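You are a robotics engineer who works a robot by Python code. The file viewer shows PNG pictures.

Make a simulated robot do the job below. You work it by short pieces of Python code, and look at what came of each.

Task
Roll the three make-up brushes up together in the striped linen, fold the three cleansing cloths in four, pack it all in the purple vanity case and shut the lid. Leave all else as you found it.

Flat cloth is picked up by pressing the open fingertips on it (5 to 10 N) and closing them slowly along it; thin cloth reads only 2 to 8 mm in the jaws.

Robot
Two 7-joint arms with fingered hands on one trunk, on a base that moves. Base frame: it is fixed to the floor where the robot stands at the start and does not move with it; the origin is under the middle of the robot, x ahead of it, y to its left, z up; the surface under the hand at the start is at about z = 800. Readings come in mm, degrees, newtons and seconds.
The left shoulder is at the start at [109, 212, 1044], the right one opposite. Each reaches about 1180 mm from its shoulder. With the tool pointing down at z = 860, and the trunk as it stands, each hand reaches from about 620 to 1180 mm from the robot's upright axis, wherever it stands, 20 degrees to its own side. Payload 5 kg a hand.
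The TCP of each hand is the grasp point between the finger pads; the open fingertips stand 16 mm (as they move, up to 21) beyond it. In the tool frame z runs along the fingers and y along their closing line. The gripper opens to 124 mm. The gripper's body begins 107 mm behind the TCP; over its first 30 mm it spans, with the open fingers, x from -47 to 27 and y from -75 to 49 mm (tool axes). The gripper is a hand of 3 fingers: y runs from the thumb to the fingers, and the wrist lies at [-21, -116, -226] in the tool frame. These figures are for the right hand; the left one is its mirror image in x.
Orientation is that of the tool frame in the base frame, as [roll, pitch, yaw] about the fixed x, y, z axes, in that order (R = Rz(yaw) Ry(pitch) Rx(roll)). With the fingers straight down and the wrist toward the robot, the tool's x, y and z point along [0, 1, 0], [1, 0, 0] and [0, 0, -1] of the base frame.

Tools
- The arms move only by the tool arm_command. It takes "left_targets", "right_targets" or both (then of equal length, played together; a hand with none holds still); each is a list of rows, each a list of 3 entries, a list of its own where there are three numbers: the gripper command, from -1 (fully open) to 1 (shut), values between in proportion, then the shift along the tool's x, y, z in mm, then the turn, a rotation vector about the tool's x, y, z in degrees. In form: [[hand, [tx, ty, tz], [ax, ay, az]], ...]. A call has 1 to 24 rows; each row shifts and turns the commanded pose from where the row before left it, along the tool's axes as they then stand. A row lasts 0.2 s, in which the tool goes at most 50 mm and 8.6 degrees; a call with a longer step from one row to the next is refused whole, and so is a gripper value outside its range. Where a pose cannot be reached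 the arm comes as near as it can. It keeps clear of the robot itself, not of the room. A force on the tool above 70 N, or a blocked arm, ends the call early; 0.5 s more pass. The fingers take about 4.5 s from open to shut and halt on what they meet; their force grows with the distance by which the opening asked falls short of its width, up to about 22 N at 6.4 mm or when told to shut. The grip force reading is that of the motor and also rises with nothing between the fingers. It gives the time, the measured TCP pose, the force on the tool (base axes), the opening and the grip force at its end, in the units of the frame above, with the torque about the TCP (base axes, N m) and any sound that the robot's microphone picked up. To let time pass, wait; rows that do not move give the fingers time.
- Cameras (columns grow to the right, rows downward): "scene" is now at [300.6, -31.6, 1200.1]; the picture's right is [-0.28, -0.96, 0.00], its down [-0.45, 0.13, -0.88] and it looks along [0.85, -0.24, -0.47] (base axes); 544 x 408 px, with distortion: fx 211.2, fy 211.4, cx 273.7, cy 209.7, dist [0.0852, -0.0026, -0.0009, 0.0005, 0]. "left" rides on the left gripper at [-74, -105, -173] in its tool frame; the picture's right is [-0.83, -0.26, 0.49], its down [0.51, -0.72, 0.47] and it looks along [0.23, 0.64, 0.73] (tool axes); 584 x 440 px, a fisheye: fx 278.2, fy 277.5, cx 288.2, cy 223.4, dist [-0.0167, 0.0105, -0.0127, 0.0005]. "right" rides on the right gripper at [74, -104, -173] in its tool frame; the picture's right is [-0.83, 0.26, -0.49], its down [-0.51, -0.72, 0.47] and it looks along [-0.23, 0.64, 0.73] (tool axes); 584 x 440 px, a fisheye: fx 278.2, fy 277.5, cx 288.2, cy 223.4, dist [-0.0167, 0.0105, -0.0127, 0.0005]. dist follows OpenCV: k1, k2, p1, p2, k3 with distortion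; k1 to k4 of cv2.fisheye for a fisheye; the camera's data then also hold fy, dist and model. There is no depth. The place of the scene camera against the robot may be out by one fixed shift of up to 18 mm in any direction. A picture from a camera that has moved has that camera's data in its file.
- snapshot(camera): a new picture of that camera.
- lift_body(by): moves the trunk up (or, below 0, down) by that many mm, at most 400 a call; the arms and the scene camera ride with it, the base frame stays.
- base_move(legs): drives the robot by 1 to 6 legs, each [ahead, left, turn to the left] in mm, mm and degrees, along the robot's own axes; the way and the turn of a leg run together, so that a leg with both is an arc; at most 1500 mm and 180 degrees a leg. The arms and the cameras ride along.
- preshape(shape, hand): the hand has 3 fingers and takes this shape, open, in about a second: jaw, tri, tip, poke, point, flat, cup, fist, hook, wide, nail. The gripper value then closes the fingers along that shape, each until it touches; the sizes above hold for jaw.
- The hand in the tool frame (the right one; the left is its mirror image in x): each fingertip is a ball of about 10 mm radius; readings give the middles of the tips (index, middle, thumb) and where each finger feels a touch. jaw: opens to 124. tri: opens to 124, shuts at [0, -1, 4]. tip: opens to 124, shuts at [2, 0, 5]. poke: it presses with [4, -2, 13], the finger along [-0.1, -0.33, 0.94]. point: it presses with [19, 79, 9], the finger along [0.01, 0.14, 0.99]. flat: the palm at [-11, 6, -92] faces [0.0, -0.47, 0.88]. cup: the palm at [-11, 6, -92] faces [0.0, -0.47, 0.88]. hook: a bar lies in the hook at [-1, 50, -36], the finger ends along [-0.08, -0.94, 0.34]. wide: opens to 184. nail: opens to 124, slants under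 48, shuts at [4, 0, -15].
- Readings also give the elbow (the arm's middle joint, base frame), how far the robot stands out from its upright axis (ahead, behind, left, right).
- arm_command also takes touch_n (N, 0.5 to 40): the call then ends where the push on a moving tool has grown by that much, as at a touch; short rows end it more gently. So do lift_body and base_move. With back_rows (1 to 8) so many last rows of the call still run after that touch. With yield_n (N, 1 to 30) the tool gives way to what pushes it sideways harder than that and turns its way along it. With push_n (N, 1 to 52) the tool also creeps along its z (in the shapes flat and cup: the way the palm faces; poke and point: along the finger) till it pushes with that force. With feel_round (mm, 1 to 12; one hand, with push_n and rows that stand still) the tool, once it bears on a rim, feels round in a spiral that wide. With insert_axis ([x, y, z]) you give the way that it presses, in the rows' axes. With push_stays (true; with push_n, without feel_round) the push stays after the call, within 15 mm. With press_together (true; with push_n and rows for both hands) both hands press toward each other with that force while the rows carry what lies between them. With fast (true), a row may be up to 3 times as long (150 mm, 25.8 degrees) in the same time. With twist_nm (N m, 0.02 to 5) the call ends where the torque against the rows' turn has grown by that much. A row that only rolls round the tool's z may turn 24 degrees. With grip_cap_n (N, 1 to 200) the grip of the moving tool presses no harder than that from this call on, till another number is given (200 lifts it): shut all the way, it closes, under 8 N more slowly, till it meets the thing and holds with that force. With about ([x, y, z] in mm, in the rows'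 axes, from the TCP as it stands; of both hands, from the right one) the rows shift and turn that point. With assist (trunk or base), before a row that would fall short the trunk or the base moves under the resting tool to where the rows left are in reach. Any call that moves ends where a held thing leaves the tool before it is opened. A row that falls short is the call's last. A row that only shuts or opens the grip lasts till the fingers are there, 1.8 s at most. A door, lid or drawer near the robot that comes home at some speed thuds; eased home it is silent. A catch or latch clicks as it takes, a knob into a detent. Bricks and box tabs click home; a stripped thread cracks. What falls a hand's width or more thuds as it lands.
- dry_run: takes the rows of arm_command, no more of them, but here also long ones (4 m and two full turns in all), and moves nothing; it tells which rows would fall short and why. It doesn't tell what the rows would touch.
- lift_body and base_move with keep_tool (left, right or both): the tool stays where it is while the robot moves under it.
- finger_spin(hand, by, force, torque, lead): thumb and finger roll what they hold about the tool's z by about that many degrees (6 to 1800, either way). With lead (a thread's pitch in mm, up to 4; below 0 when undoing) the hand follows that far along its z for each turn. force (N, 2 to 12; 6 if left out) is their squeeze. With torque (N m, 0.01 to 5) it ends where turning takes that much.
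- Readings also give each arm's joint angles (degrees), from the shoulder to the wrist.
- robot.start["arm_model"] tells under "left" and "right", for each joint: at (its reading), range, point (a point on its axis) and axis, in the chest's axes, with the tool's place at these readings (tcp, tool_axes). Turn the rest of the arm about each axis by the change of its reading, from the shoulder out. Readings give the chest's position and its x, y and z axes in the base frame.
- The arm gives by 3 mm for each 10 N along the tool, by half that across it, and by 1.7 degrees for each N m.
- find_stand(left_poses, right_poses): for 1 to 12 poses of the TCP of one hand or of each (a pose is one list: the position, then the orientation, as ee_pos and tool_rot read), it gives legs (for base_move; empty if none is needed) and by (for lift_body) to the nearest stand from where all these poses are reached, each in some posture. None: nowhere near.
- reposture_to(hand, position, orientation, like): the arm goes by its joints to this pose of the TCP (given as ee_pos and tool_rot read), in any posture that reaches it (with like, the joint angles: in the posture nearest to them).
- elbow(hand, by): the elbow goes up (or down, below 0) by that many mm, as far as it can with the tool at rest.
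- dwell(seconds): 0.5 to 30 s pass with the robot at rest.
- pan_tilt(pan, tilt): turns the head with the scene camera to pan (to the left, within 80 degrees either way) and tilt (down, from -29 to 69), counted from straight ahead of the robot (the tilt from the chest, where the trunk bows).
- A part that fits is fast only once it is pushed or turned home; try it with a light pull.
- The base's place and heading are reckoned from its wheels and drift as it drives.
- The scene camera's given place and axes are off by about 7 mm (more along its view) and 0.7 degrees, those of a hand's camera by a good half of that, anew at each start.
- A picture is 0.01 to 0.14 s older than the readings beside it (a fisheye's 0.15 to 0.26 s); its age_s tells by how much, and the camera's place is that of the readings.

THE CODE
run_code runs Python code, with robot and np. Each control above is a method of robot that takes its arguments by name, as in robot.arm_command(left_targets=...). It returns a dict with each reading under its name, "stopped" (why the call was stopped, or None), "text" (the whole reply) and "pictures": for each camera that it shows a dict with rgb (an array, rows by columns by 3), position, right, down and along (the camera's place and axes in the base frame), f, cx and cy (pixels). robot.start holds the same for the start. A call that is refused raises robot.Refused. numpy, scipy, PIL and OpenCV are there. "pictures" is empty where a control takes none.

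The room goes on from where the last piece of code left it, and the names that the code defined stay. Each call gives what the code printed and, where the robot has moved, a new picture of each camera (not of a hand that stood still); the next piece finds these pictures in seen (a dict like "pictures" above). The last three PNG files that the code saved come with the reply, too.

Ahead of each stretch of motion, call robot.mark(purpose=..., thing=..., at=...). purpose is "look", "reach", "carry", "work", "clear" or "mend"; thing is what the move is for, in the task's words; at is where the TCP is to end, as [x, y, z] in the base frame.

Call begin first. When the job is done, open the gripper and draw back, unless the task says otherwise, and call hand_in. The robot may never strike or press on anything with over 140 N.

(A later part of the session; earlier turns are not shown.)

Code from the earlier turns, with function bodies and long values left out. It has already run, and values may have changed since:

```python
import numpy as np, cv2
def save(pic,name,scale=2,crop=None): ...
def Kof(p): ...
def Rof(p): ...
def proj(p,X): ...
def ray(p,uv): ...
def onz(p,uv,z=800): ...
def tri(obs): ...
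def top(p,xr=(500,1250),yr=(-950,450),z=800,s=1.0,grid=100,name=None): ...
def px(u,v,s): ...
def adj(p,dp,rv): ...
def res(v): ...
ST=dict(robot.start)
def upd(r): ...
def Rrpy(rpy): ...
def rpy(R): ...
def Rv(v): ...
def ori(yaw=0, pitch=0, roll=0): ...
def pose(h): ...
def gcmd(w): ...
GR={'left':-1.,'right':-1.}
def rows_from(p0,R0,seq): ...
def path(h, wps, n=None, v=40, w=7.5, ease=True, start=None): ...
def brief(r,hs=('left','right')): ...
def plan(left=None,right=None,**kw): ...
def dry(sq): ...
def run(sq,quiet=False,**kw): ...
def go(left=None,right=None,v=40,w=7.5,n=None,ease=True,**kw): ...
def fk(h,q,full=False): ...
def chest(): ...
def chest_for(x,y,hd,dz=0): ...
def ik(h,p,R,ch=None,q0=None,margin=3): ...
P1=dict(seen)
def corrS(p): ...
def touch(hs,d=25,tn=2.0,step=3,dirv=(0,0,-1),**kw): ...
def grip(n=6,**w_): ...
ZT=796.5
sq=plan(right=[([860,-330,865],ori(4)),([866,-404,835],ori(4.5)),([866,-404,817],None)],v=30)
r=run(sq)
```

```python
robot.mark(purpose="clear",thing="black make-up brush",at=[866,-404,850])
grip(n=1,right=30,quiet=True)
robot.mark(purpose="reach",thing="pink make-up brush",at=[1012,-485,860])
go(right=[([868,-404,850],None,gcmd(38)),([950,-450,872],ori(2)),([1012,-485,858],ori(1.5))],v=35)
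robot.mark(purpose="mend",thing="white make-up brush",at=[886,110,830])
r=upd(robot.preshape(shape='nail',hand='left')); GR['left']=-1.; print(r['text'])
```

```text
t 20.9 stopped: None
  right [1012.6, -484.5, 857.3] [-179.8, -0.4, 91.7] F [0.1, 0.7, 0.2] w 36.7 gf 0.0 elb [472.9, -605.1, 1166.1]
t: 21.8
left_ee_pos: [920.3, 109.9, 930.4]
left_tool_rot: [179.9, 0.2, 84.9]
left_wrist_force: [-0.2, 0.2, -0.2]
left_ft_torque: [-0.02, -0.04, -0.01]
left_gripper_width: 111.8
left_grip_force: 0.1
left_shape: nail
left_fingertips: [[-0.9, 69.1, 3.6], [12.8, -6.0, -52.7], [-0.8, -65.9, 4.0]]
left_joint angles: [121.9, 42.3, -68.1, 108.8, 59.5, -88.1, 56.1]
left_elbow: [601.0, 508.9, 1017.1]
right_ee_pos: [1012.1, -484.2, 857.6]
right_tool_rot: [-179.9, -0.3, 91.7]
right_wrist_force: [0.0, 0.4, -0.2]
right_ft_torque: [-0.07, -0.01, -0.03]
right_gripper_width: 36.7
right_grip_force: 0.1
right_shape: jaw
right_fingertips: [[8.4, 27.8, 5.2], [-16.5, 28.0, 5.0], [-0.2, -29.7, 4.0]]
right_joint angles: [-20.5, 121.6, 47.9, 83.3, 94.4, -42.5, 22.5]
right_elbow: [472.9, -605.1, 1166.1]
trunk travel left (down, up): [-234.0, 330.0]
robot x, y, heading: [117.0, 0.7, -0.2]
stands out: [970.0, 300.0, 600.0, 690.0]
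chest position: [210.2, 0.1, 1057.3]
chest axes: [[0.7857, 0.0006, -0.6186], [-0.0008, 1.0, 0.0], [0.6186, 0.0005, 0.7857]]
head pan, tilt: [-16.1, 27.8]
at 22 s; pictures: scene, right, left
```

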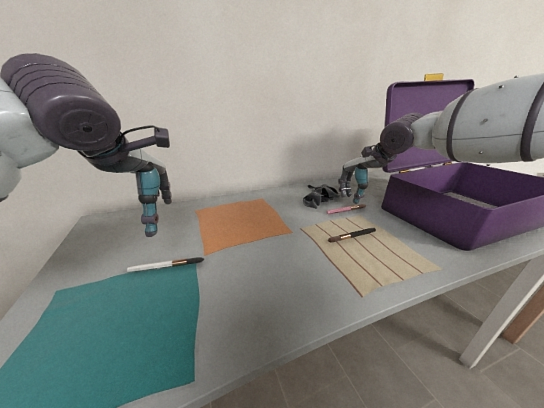

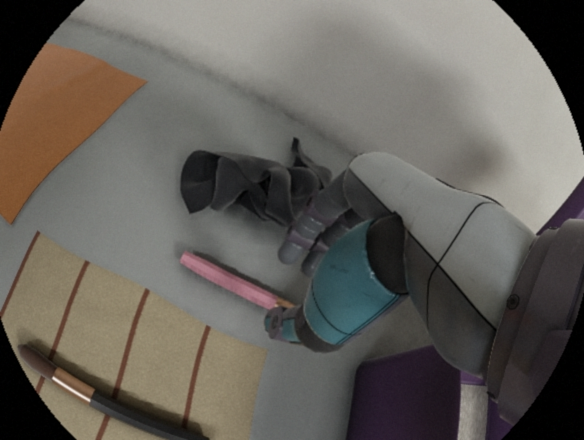

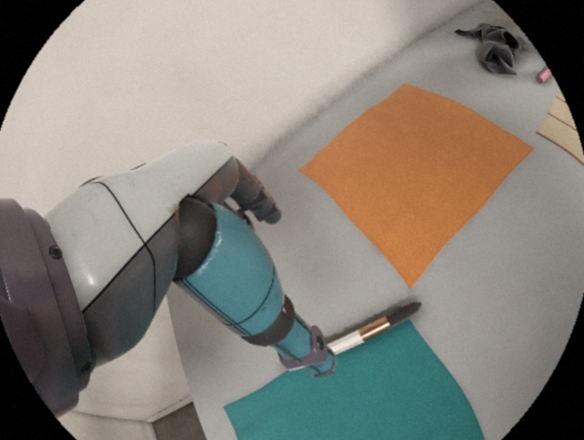

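```python
P4=dict(seen)
top(seen['right'],(820,1260),(-600,-260),z=ZT+8,s=2.5,grid=20,name='r.png')
save(seen['right'],'s.png',6,(165,125,345,240))
```

```text
at 22 s; pictures: r.png, s.png
```

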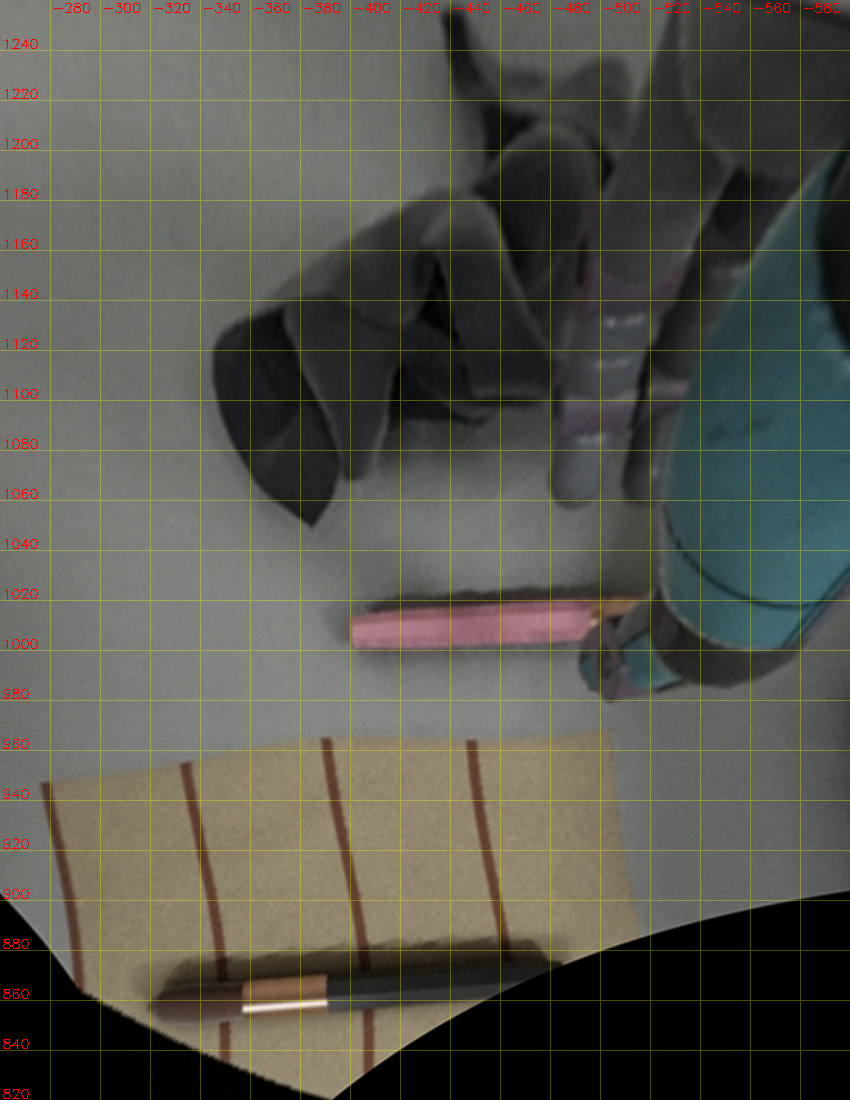

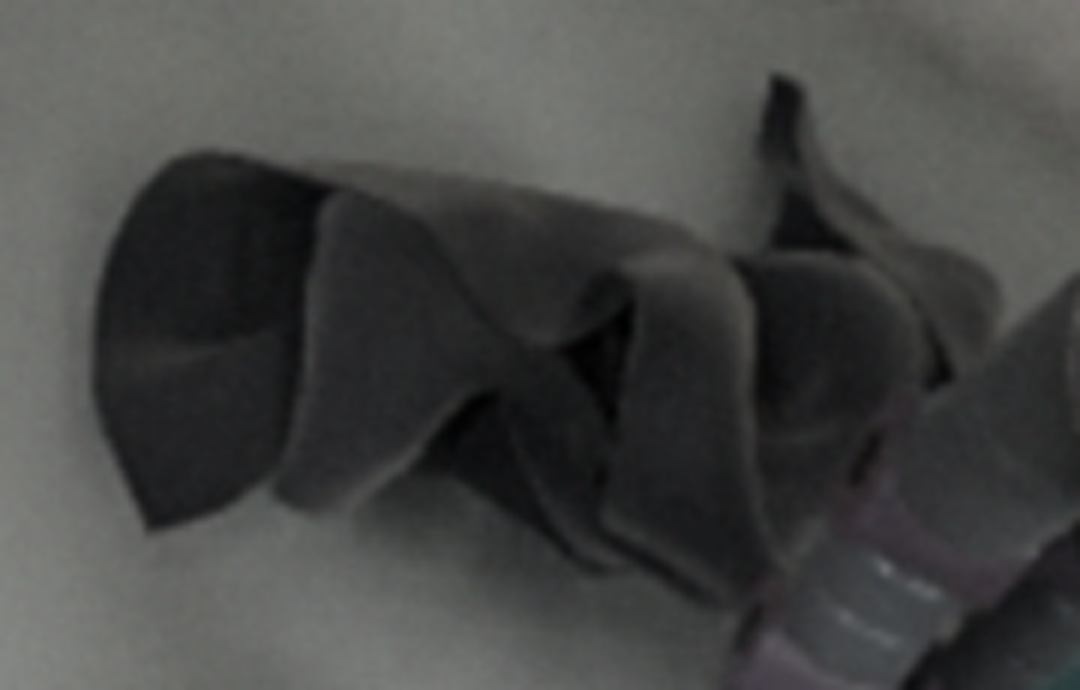

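```python
robot.mark(purpose="reach",thing="pink and white make-up brushes",at=[1014,-482,814])
go(left=[([892,112,870],ori(-4.7),gcmd(32)),([890,113,845],None)],right=[([1014,-482,835],ori(2.7),gcmd(36)),([1014,-482,822],None)],n=10)
r=touch('right',d=14,step=2,tn=2.0); print(r.get('right_touch')); print(r['left_fingertips'],r['left_gripper_width'])
```

```text
t 25.0 stopped: None
  left [889.8, 112.7, 844.9] [179.9, 0.1, 85.4] F [-0.1, 0.2, -0.1] w 33.7 gf 0.1 elb [578.8, 528.8, 975.0]
  right [1013.9, -482.3, 821.8] [-179.7, 0.2, 92.7] F [0.2, -0.1, 0.0] w 36.1 gf 0.2 elb [481.1, -604.1, 1152.0]
t 26.9 stopped: stopped in row 7 (right hand): the force on the tool changed by as much as was asked; the commanded pose now lies on the row's line, as far along as the tool got
  right [1014.2, -482.0, 812.5] [-179.7, 0.2, 92.7] F [0.1, 0.0, 0.0] w 36.3 gf 0.1 elb [483.0, -603.1, 1150.0]
None
[[-3.9, 26.1, -14.9], [13.1, -4.5, -56.3], [-3.2, -27.3, -15.8]] 32.5
at 27 s; pictures: scene, right, left
```

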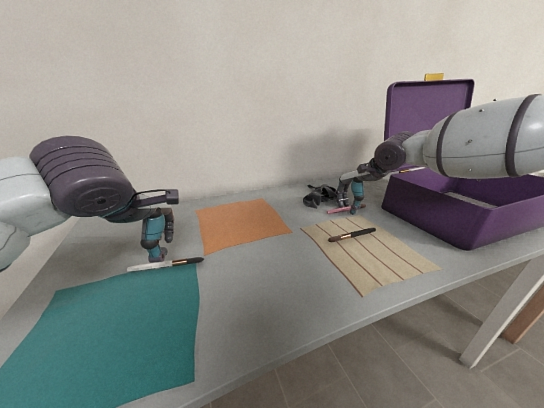

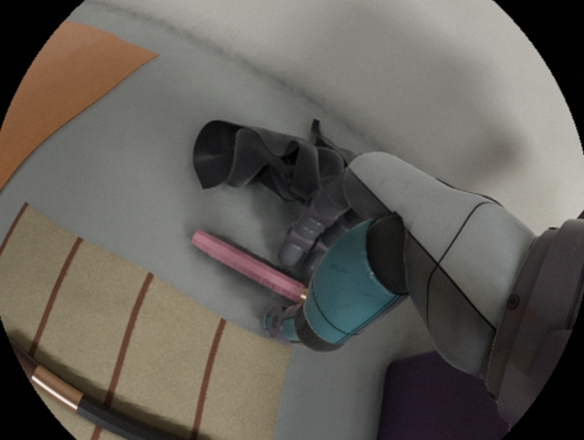

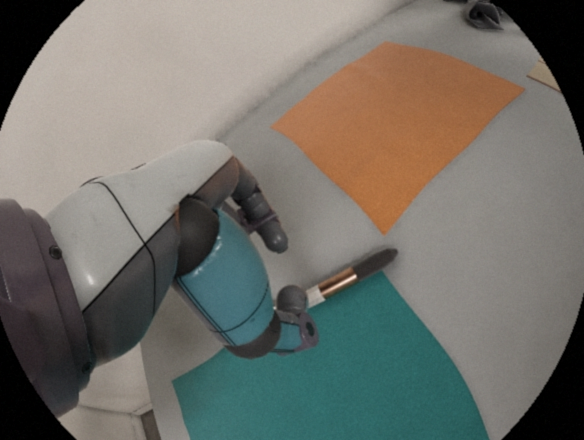

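```python
r=grip(n=1,right=0,grip_cap_n=8,push_n=3); print(r['right_fingertips'],r.get('right_touch'))
robot.mark(purpose="carry",thing="pink make-up brush",at=[886,-402,832])
r=go(right=[([1014,-482,832],None),([950,-440,842],ori(4)),([886,-402,832],ori(4.5))],v=25); print(r.get('right_touch'))
top(r['pictures']['right'],(780,1000),(-560,-260),z=ZT+10,s=3,grid=20,name='r.png')
top(seen['left'],(820,960),(0,220),z=ZT+8,s=4,grid=20,name='l.png')
```

```text
t 28.6 stopped: None
  right [1013.6, -482.6, 812.4] [-179.7, 0.2, 92.7] F [-0.9, -0.1, 3.0] w 11.4 gf 7.8 elb [482.0, -603.0, 1149.1]
[[8.8, 15.3, 5.6], [-15.6, 15.7, 5.4], [0.3, -16.2, 3.5]] [[8.6, 7.0, 4.6], [-16.1, 6.3, 4.7], [1.0, -11.8, 7.9]]
t 30.9 stopped: None
  right [886.5, -401.8, 830.7] [179.5, 0.2, 94.5] F [0.2, 0.0, -0.5] w 10.9 gf 7.8 elb [396.0, -649.1, 1146.9]
[[8.9, 7.3, 5.0], [-15.9, 7.3, 6.0], [0.0, -9.2, 5.1]]
Traceback (most recent call last):
  File "code18", line 5, in <module>
    top(r['pictures']['right'],(780,1000),(-560,-260),z=ZT+10,s=3,grid=20,name='r.png')
        ~~~~~~~~~~~~~^^^^^^^^^
KeyError: 'right'
at 31 s; pictures: scene, right
```

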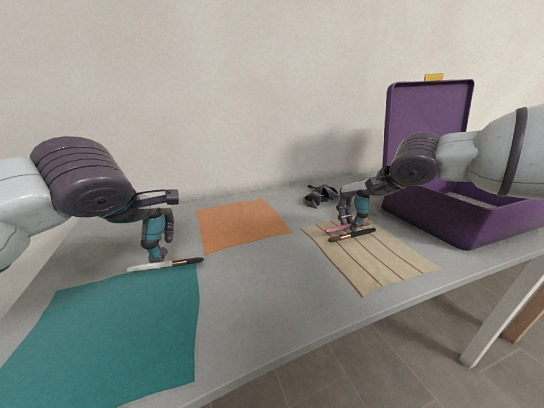

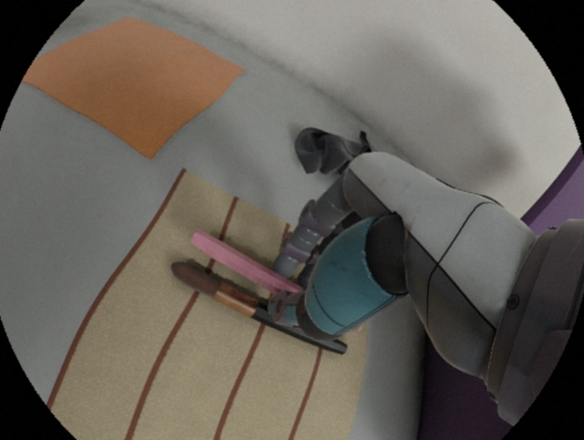

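```python
P5=dict(seen)
top(seen['right'],(800,980),(-540,-260),z=ZT+10,s=3.5,grid=20,name='r.png')
lp=robot.snapshot(camera='left')['pictures']['left']
top(lp,(820,960),(0,220),z=ZT+8,s=4,grid=20,name='l.png')
save(lp,'s.png',5,(230,190,410,370))
```

```text
at 31 s; pictures: r.png, l.png, s.png
```

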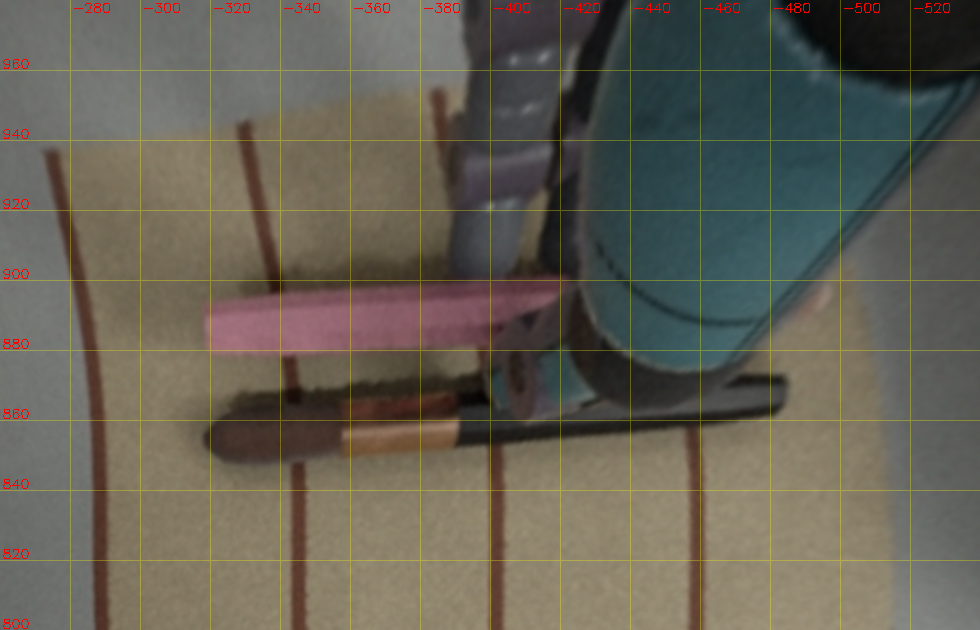

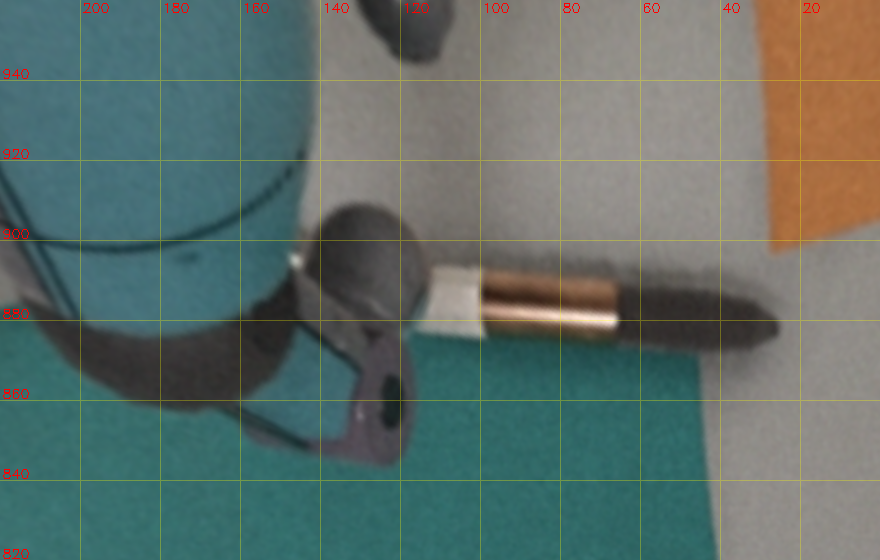

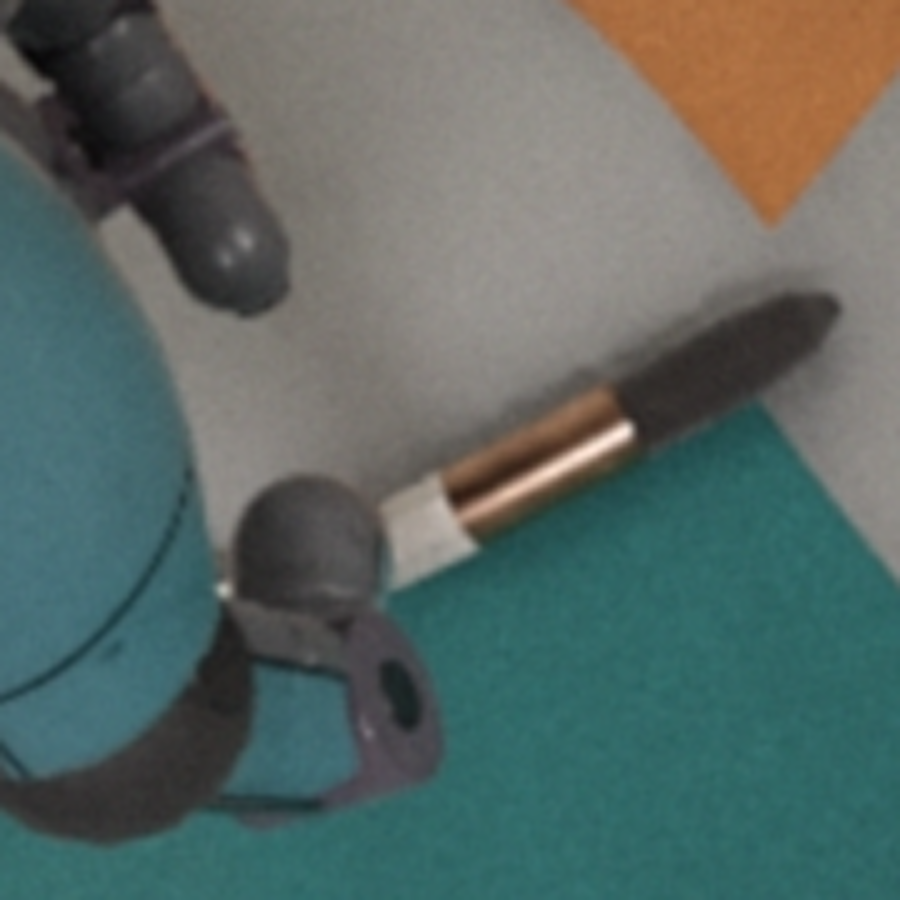

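```python
robot.mark(purpose="carry",thing="pink make-up brush",at=[883,-402,830])
p,R=pose('right')
run({'right':[([883.5,-402,830.5],R,1.0),([883.5,-402,830.5],R,gcmd(26))]},quiet=True)
robot.mark(purpose="clear",thing="pink make-up brush",at=[850,-420,930])
go(right=[([884,-402,860],None,gcmd(34)),([850,-400,930],ori(5))],left=[([887,113,825],None),([887,113,808],None)],v=25)
robot.mark(purpose="mend",thing="white make-up brush",at=[920,116,801])
r=go(left=[([920,116,807],None)],v=8,ease=False); print(r.get('left_touch'))
```

```text
t 33.8 stopped: None
  left [886.8, 113.2, 808.7] [179.9, 0.1, 85.4] F [-0.1, 0.3, 0.1] w 32.5 gf 0.0 elb [572.1, 531.9, 956.1]
  right [850.1, -399.6, 929.9] [179.9, -0.2, 95.0] F [0.4, -0.4, -0.2] w 33.4 gf 0.0 elb [356.1, -659.0, 1157.1]
t 35.1 stopped: None
  left [920.0, 115.5, 807.0] [-180.0, 0.1, 85.4] F [0.1, 0.0, 0.3] w 32.5 gf 0.2 elb [582.1, 522.1, 959.0]
[None, None, [-3.3, -24.7, -5.9]]
at 35 s; pictures: scene, right, left
```

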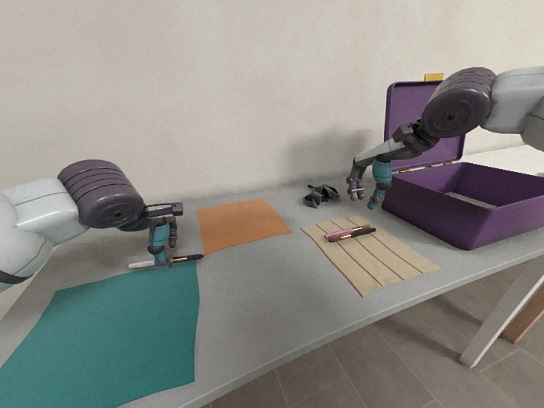

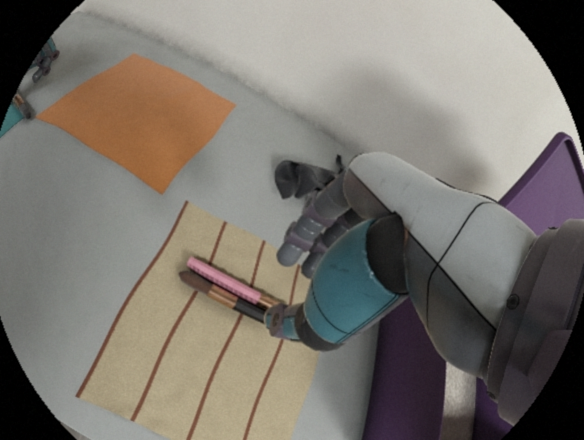

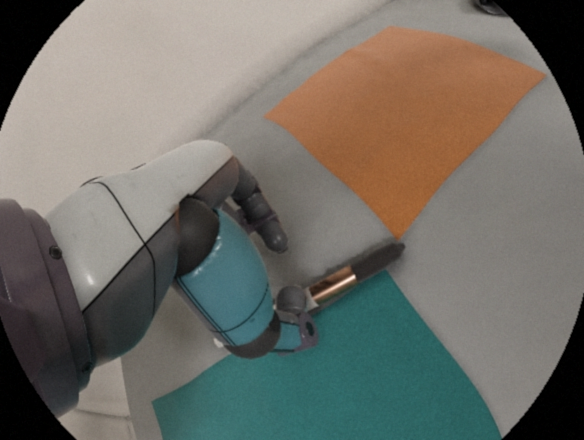

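```python
P6=dict(seen)
top(seen['left'],(820,980),(0,220),z=ZT+8,s=4,grid=20,name='l.png')
save(seen['left'],'s.png',5,(200,190,420,370))
print(ST['left_fingertips'])
```

```text
[[-3.9, 26.1, -14.9], [13.1, -4.5, -56.3], [-3.3, -27.6, -16.9]]
at 35 s; pictures: l.png, s.png
```

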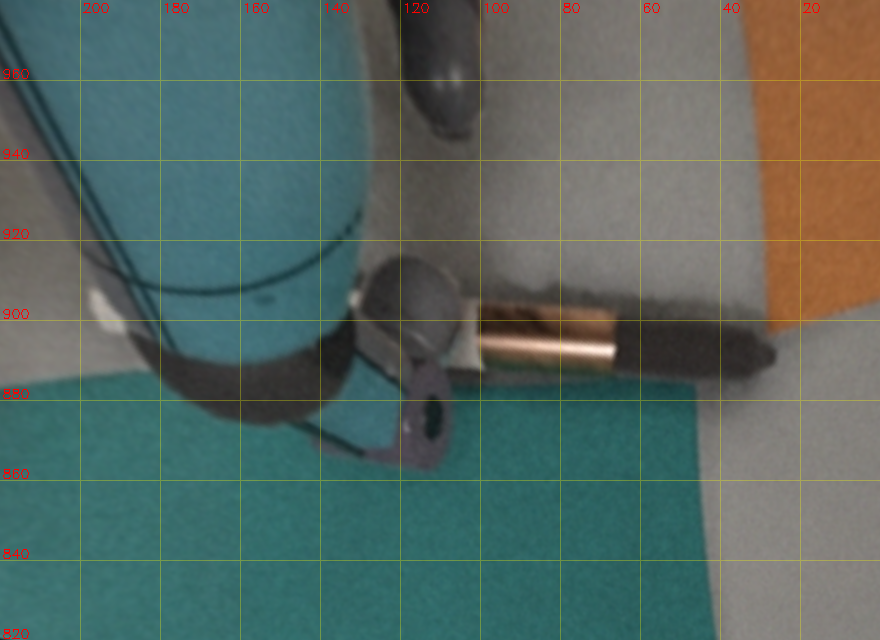

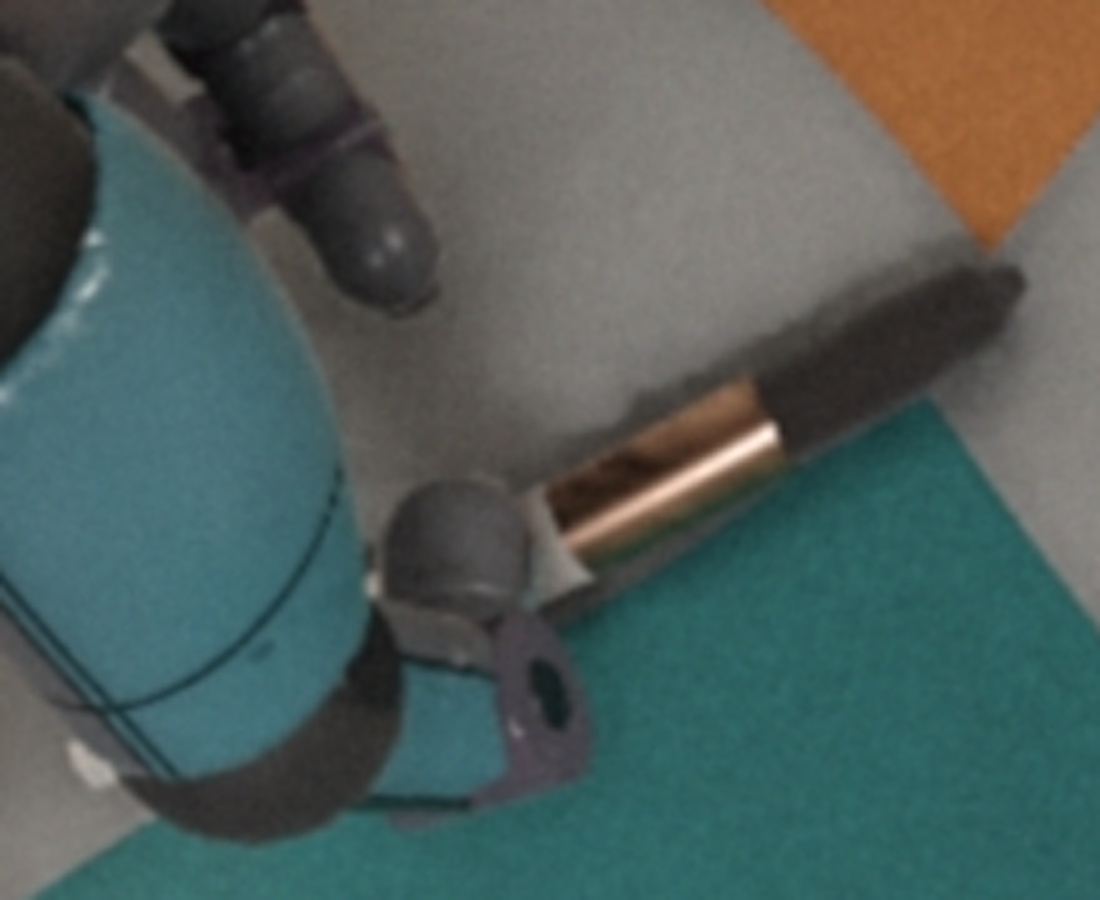

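```python
robot.mark(purpose="mend",thing="white make-up brush",at=[926,115,791])
R=ori(-4.5); g=GR['left']
seq=[([917,115,811],R,g),([906,115,811],R,g),([901,115,804],R,g),([901,115,796],R,g),([901,115,795],R,g),([908,115,795],R,g),([915,115,795],R,g),([921,115,795],R,g),([926,115,795],R,g)]
r=run({'left':seq}); print(r.get('left_touch'),r['left_fingertips'])
r=touch('left',d=10,step=2,tn=2.0); print(r.get('left_touch'),r['left_fingertips'])
```

```text
t 37.7 stopped: None
  left [926.2, 114.6, 794.0] [-180.0, 0.0, 85.4] F [-0.2, -0.1, 0.1] w 32.4 gf 0.0 elb [583.1, 518.8, 954.1]
None [[-3.9, 26.1, -14.9], [13.1, -4.5, -56.3], [-3.2, -27.2, -15.9]]
t 39.2 stopped: stopped in row 4 (left hand): the force on the tool changed by as much as was asked; the commanded pose now lies on the row's line, as far along as the tool got
  left [926.0, 114.9, 790.9] [179.8, 0.1, 85.4] F [0.1, 0.3, 0.7] w 32.5 gf 0.0 elb [581.9, 519.0, 951.0]
[[-8.9, 19.8, -5.0], None, None] [[-3.9, 26.1, -14.9], [13.1, -4.5, -56.3], [-3.2, -27.2, -15.9]]
at 39 s; pictures: scene, left
```

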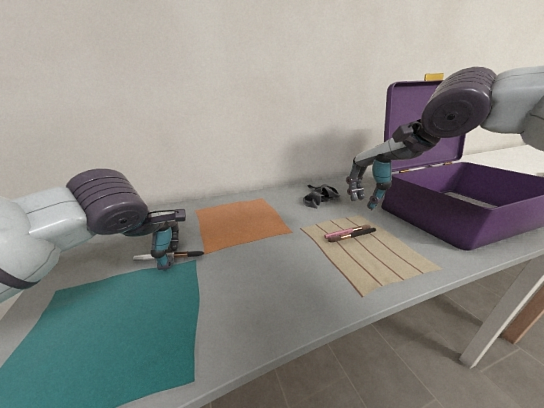

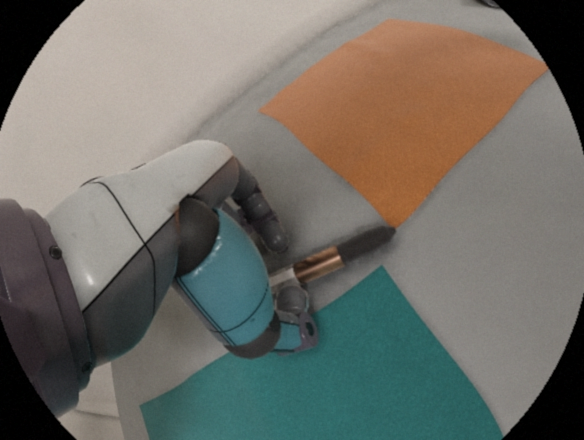

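```python
robot.mark(purpose="reach",thing="white make-up brush",at=[926,115,791])
r=grip(n=2,left=0,grip_cap_n=6,push_n=3); print(r['left_fingertips'],r.get('left_touch'))
robot.mark(purpose="carry",thing="white make-up brush",at=[915,105,825])
p,R=pose('left')
r=run({'left':[(p+[0,0,8*i],R,1.0) for i in(1,2,3,4)]}); print(r['left_fingertips'],r.get('left_touch'))
```

```text
t 41.7 stopped: None
  left [926.1, 115.0, 790.6] [179.8, 0.2, 85.4] F [-0.1, 0.8, 2.6] w 10.7 gf 5.9 elb [582.1, 520.0, 951.0]
[[-5.7, 14.2, -14.7], [13.5, -4.4, -70.1], [-3.5, -18.1, -16.6]] [[-5.8, 7.2, -13.4], None, [-4.3, -9.5, -14.7]]
t 43.0 stopped: None
  left [926.0, 115.2, 821.6] [179.8, 0.1, 85.4] F [0.1, -0.3, 0.2] w 10.1 gf 6.2 elb [586.0, 517.9, 963.1]
[[-6.5, 14.3, -13.9], [12.7, -3.6, -71.2], [-3.5, -18.1, -16.6]] [[-4.3, 7.5, -15.1], None, [-5.0, -10.0, -14.9]]
at 43 s; pictures: scene, left
```

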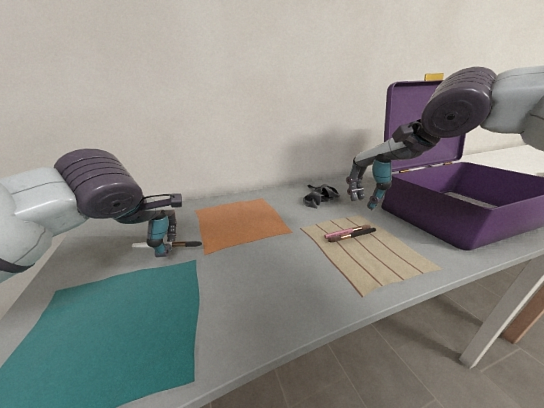

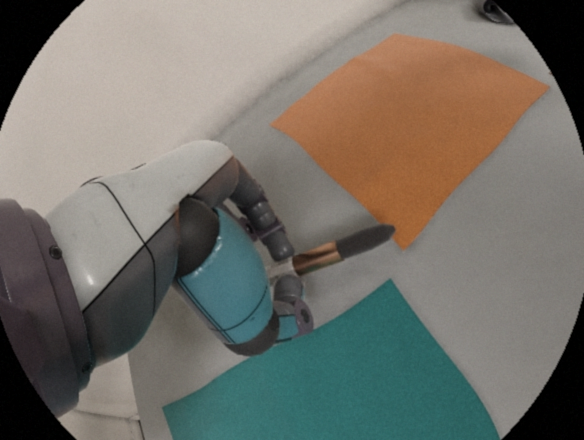

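```python
robot.mark(purpose="carry",thing="white make-up brush",at=[845,-300,830])
sq=plan(left=[([912,-5,830],ori(5))],right=[([945,-280,990],ori(2))],v=25)
r=run(sq); print(r.get('left_touch'))
if not r['stopped']:
    def leg_to(x,y,hd):
        x0,y0,h0=ST['robot x, y, heading']; dh=hd-h0
        d=Rv([0,0,-(h0+dh/2)])@np.array([x-x0,y-y0,0]); k=1/np.sinc(np.radians(dh/2)/np.pi)
        return [float(d[0]*k),float(d[1]*k),float(dh)]
    r=upd(robot.base_move(legs=[leg_to(50,-350,5)])); brief(r); print(r['robot x, y, heading'],r.get('left_touch'))
```

```text
t 45.0 stopped: None
  left [912.5, -5.0, 829.2] [179.9, 0.1, 94.9] F [-0.2, 0.0, 0.1] w 10.1 gf 5.4 elb [652.1, 416.0, 963.1]
  right [945.1, -279.9, 990.0] [-180.0, 0.3, 92.2] F [0.0, -0.3, -0.2] w 33.4 gf 0.0 elb [474.0, -565.8, 1252.2]
[[-4.4, 6.5, -15.0], None, [-5.7, -9.9, -15.2]]
t 48.7 stopped: None
  left [843.6, -276.7, 828.7] [179.9, 0.1, 100.0] F [0.0, 0.3, -0.1] w 10.1 gf 6.4 elb [545.9, 119.0, 962.9]
  right [900.4, -547.3, 990.1] [179.9, 0.3, 97.4] F [0.4, 0.0, -0.5] w 33.4 gf 0.0 elb [457.1, -875.1, 1252.1]
[51.8, -340.7, 5.4] [[-5.0, 6.7, -15.5], None, [-4.9, -10.5, -14.9]]
at 49 s; pictures: scene, right, left
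```

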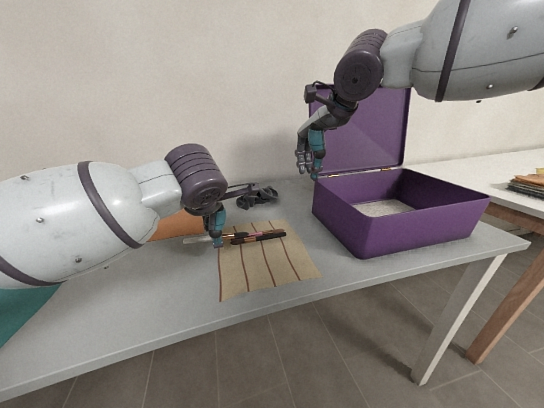

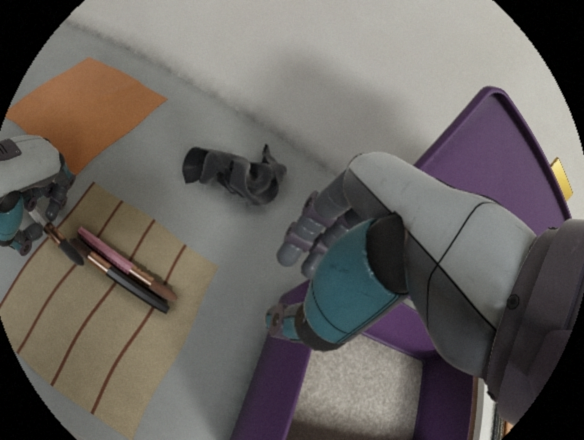

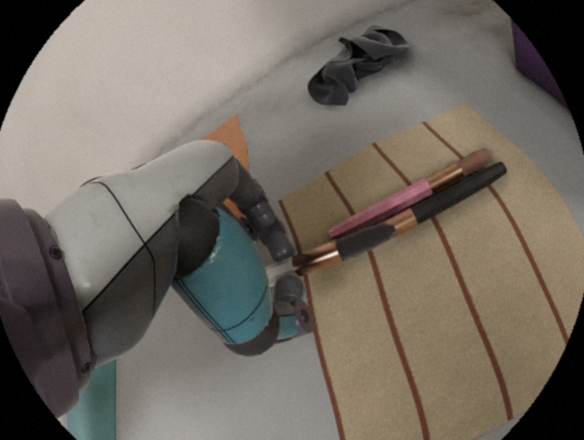

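```python
P7=dict(seen)
top(seen['left'],(740,1000),(-560,-200),z=ZT+10,s=3,grid=20,name='l.png')
top(seen['left'],(740,1000),(-560,-200),z=843,s=3,grid=20,name='l2.png')
sc=corrS(seen['scene'])
print('head tip',tri([(seen['left'],(396,228)),(seen['right'],(83,264))]), 'ferrule end',tri([(seen['left'],(339,249)),(seen['right'],(60,244))]))
print('handle end',onz(sc,(184,241),843))
save(seen['scene'],'s.png',4,(150,150,540,330))
```

```text
head tip (array([ 839.5, -370. ,  847.5]), [1.0, 1.0]) ferrule end (array([ 835.7, -333.5,  855.3]), [1.8, 1.8])
handle end [[ 840.8 -202.9  843. ]]
at 49 s; pictures: l.png, l2.png, s.png
```

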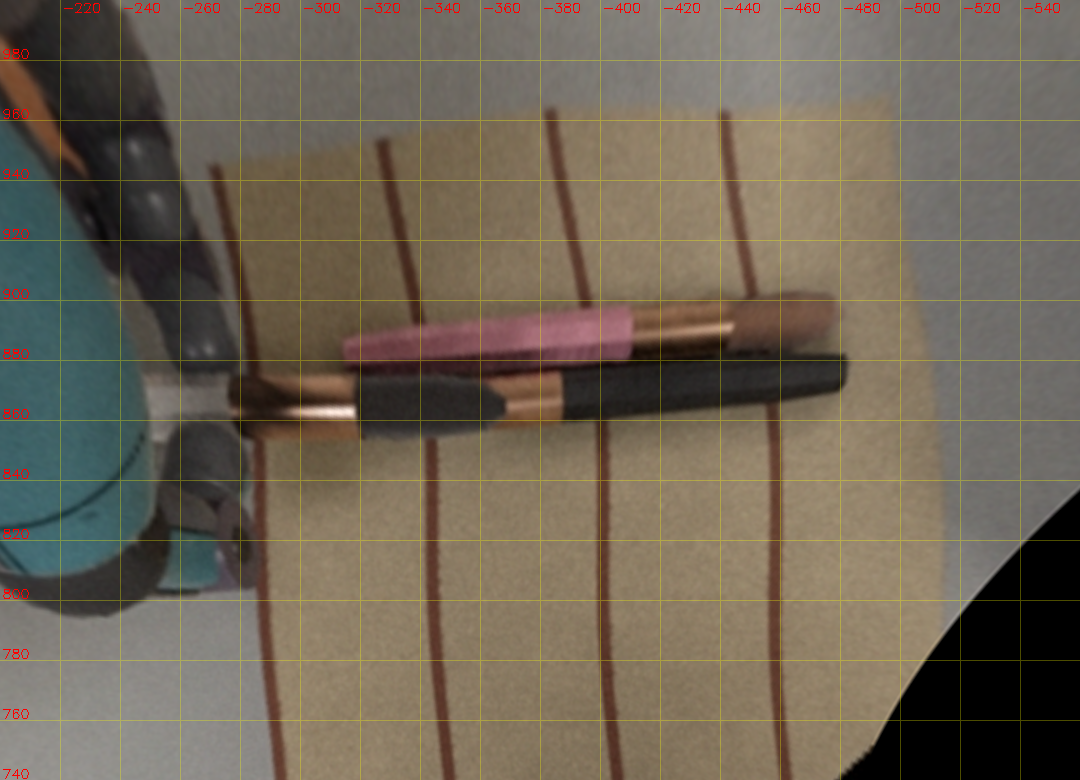

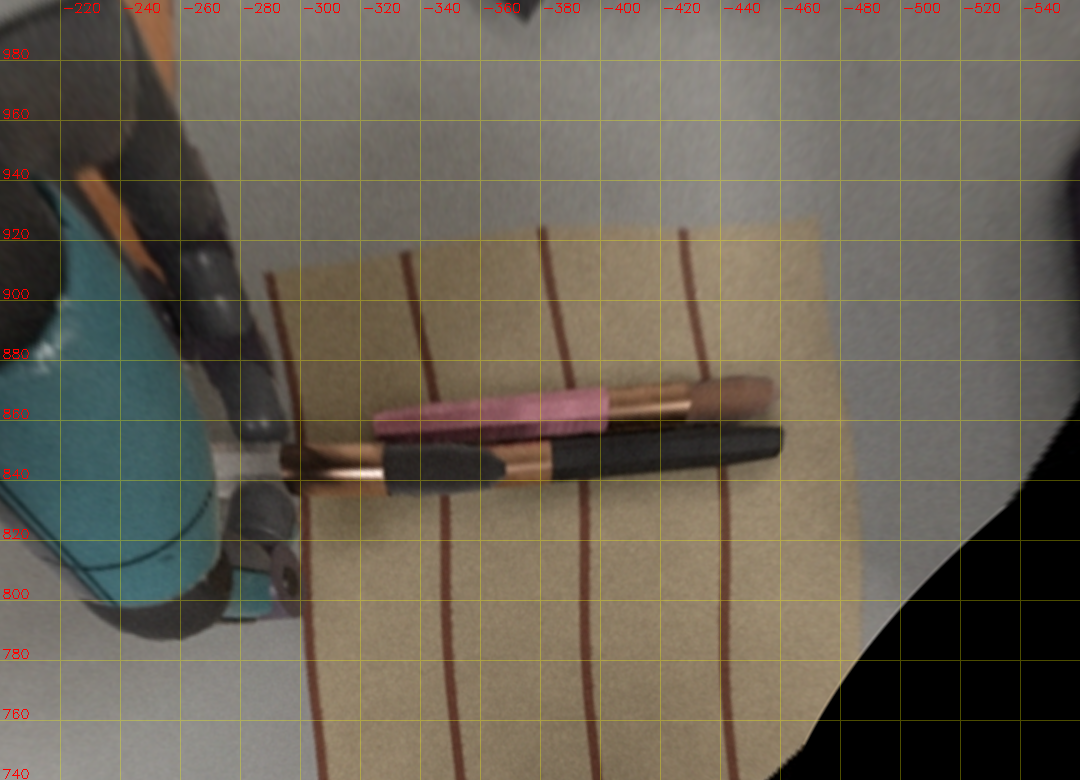

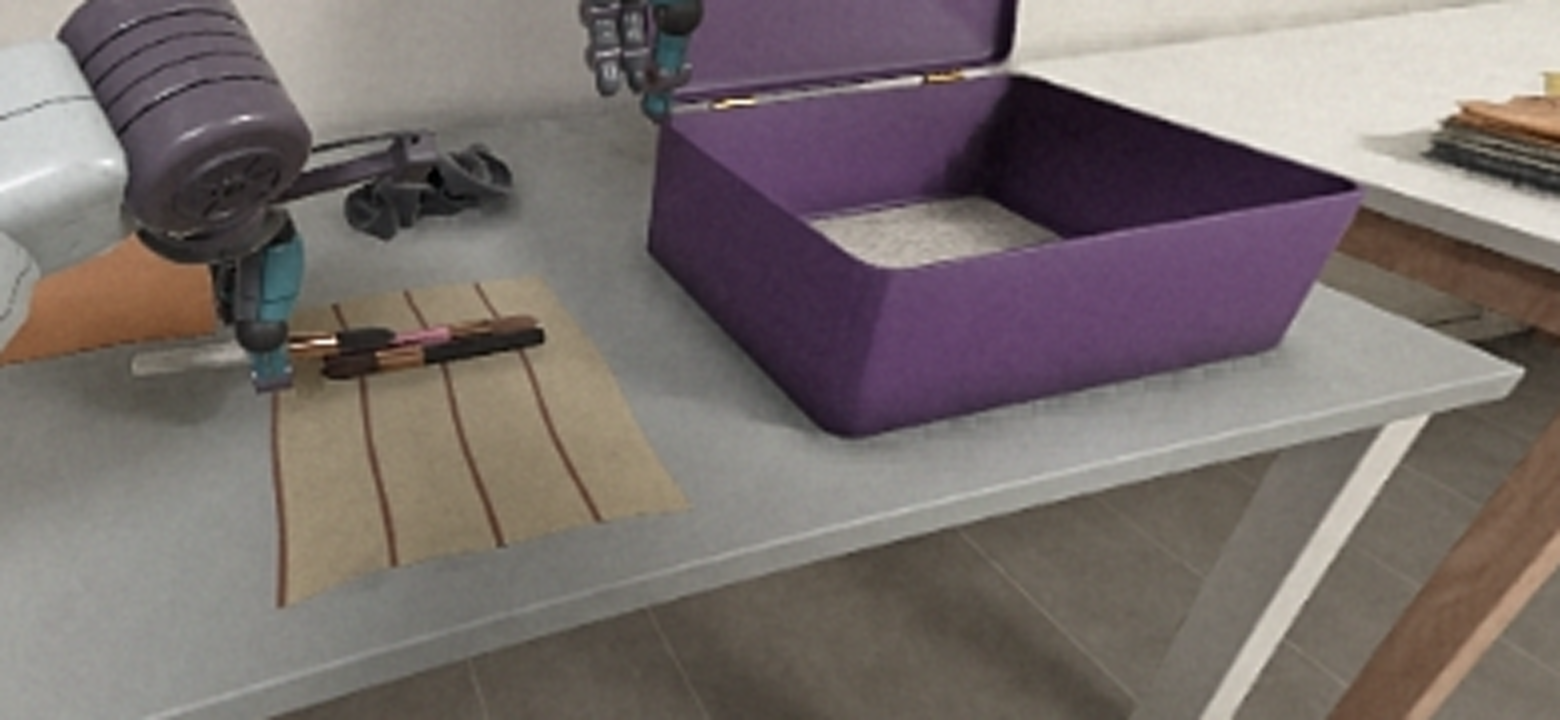

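```python
robot.mark(purpose="carry",thing="white make-up brush",at=[851,-392,811])
sq=plan(left=[([849,-370,824],ori(14)),([851,-392,811],ori(14.7))],v=22)
r=run(sq); print(r.get('left_touch'))
if not r['stopped']:
    robot.mark(purpose="clear",thing="white make-up brush",at=[880,-330,880])
    grip(n=1,left=28,quiet=True)
    r=go(left=[([851,-392,835],None),([880,-330,880],ori(5))],v=30)
```

```text
t 50.6 stopped: None
  left [850.8, -392.8, 810.8] [179.9, 0.1, 104.4] F [0.1, 0.1, -0.1] w 10.1 gf 6.1 elb [592.3, 10.9, 955.1]
[[-5.7, 7.0, -14.5], None, [-4.8, -10.7, -15.3]]
t 53.5 stopped: None
  left [879.9, -330.1, 880.6] [-179.8, -0.2, 95.1] F [-0.2, 0.1, 0.3] w 28.2 gf 0.1 elb [578.1, 65.0, 989.3]
at 53 s; pictures: scene, left
```

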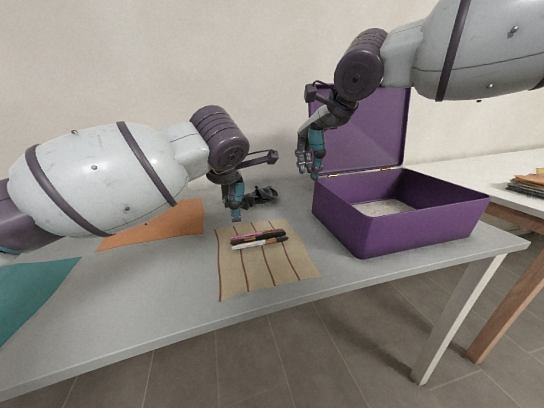

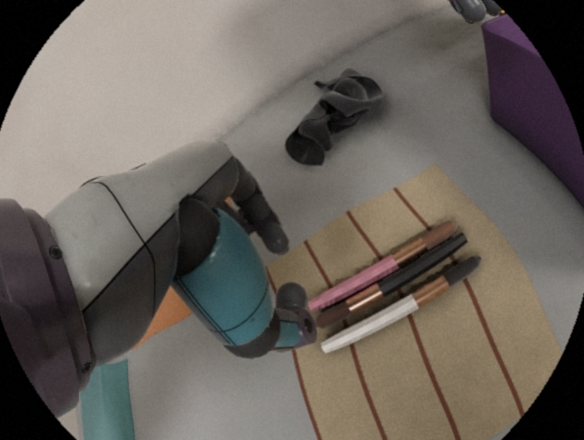

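```python
P8=dict(seen)
rp=robot.snapshot(camera='right')['pictures']['right']
top(seen['left'],(660,1020),(-560,-240),z=ZT+2,s=2.7,grid=20,name='l.png')
top(rp,(660,1020),(-560,-240),z=ZT+2,s=2.7,grid=20,name='r.png')
top(seen['left'],(800,940),(-520,-280),z=ZT+10,s=4,grid=20,name='l2.png')
```

```text
at 53 s; pictures: l.png, r.png, l2.png
```

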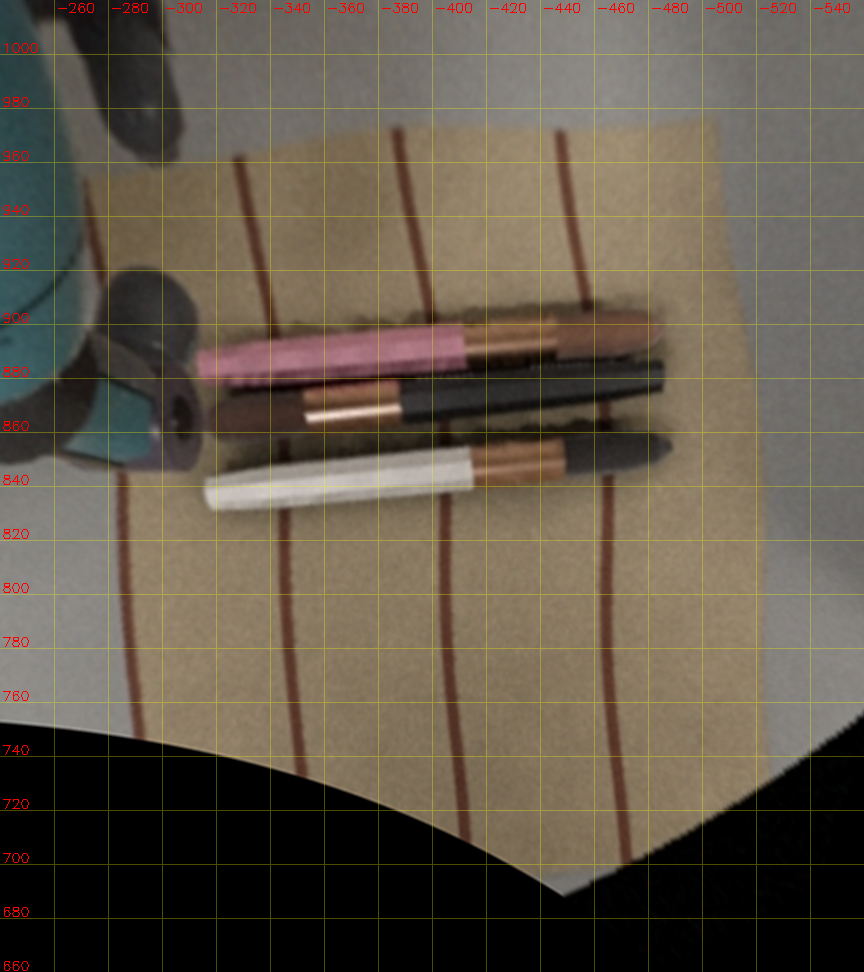

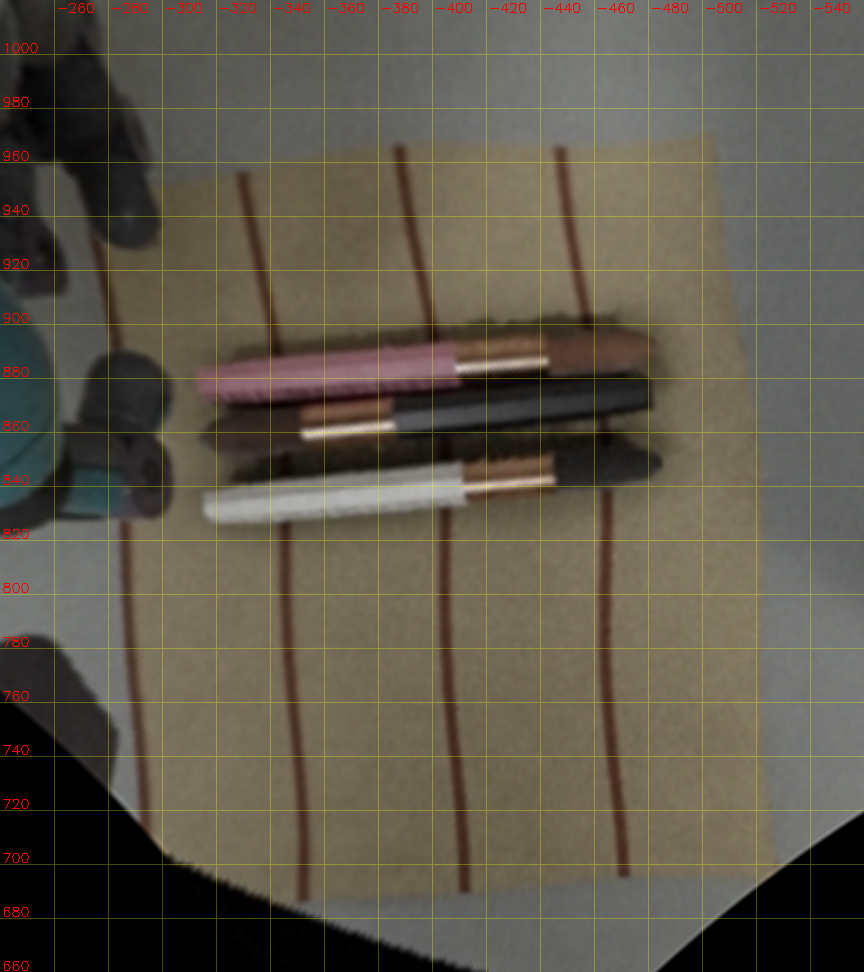

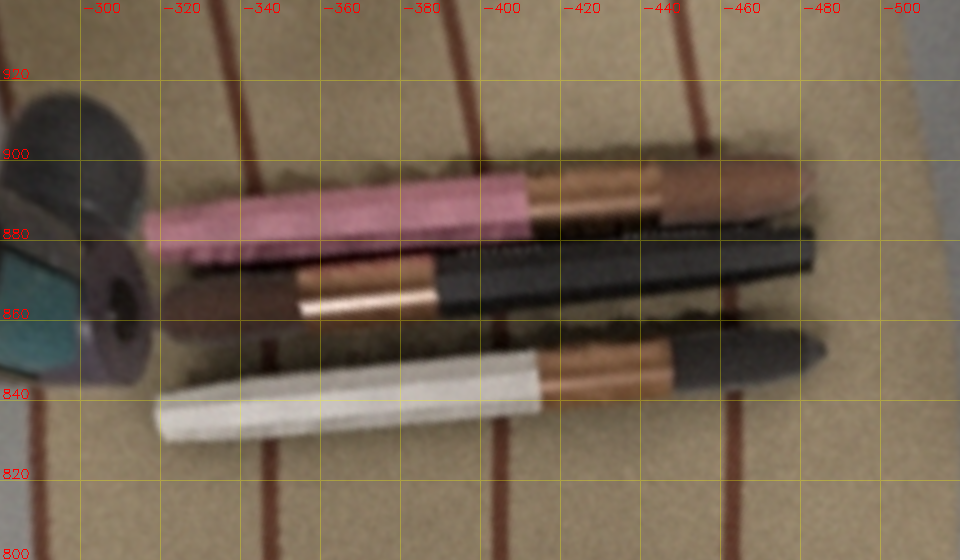

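```python
robot.mark(purpose="reach",thing="striped linen, far edge",at=[918,-296,815])
r=upd(robot.preshape(shape='jaw',hand='left')); GR['left']=-1.
sq=plan(left=[([912,-300,860],ori(-4),gcmd(40)),([918,-296,835],ori(-5))],right=[([930,-500,890],ori(14),gcmd(40)),([936,-490,835],ori(15))],n=15)
dry(sq)
r=run(sq); print(r['left_joint angles'],r['right_joint angles'])
```

```text
every row is in reach
left fingertips at the last pose, as now bent (base frame): [[988.0, -310.0, 831.0], [987.0, -286.0, 830.0], [846.0, -290.0, 833.0]]
right fingertips at the last pose, as now bent (base frame): [[959.0, -474.0, 830.0], [966.0, -498.0, 831.0], [909.0, -497.0, 831.0]]
t 58.0 stopped: None
  left [917.7, -295.7, 834.2] [-179.9, 0.2, 85.4] F [-0.3, 0.2, 0.0] w 41.0 gf 0.0 elb [561.0, 93.1, 965.0]
  right [935.8, -489.5, 834.9] [-179.7, 0.1, 104.7] F [-0.2, -0.4, -0.6] w 39.3 gf 0.0 elb [529.3, -831.1, 1204.0]
[116.3, 25.7, -72.0, 94.1, 50.0, -81.5, 54.5] [-22.0, 135.3, 49.6, 99.1, 78.8, -41.9, 51.6]
at 58 s; pictures: scene, right, left
```

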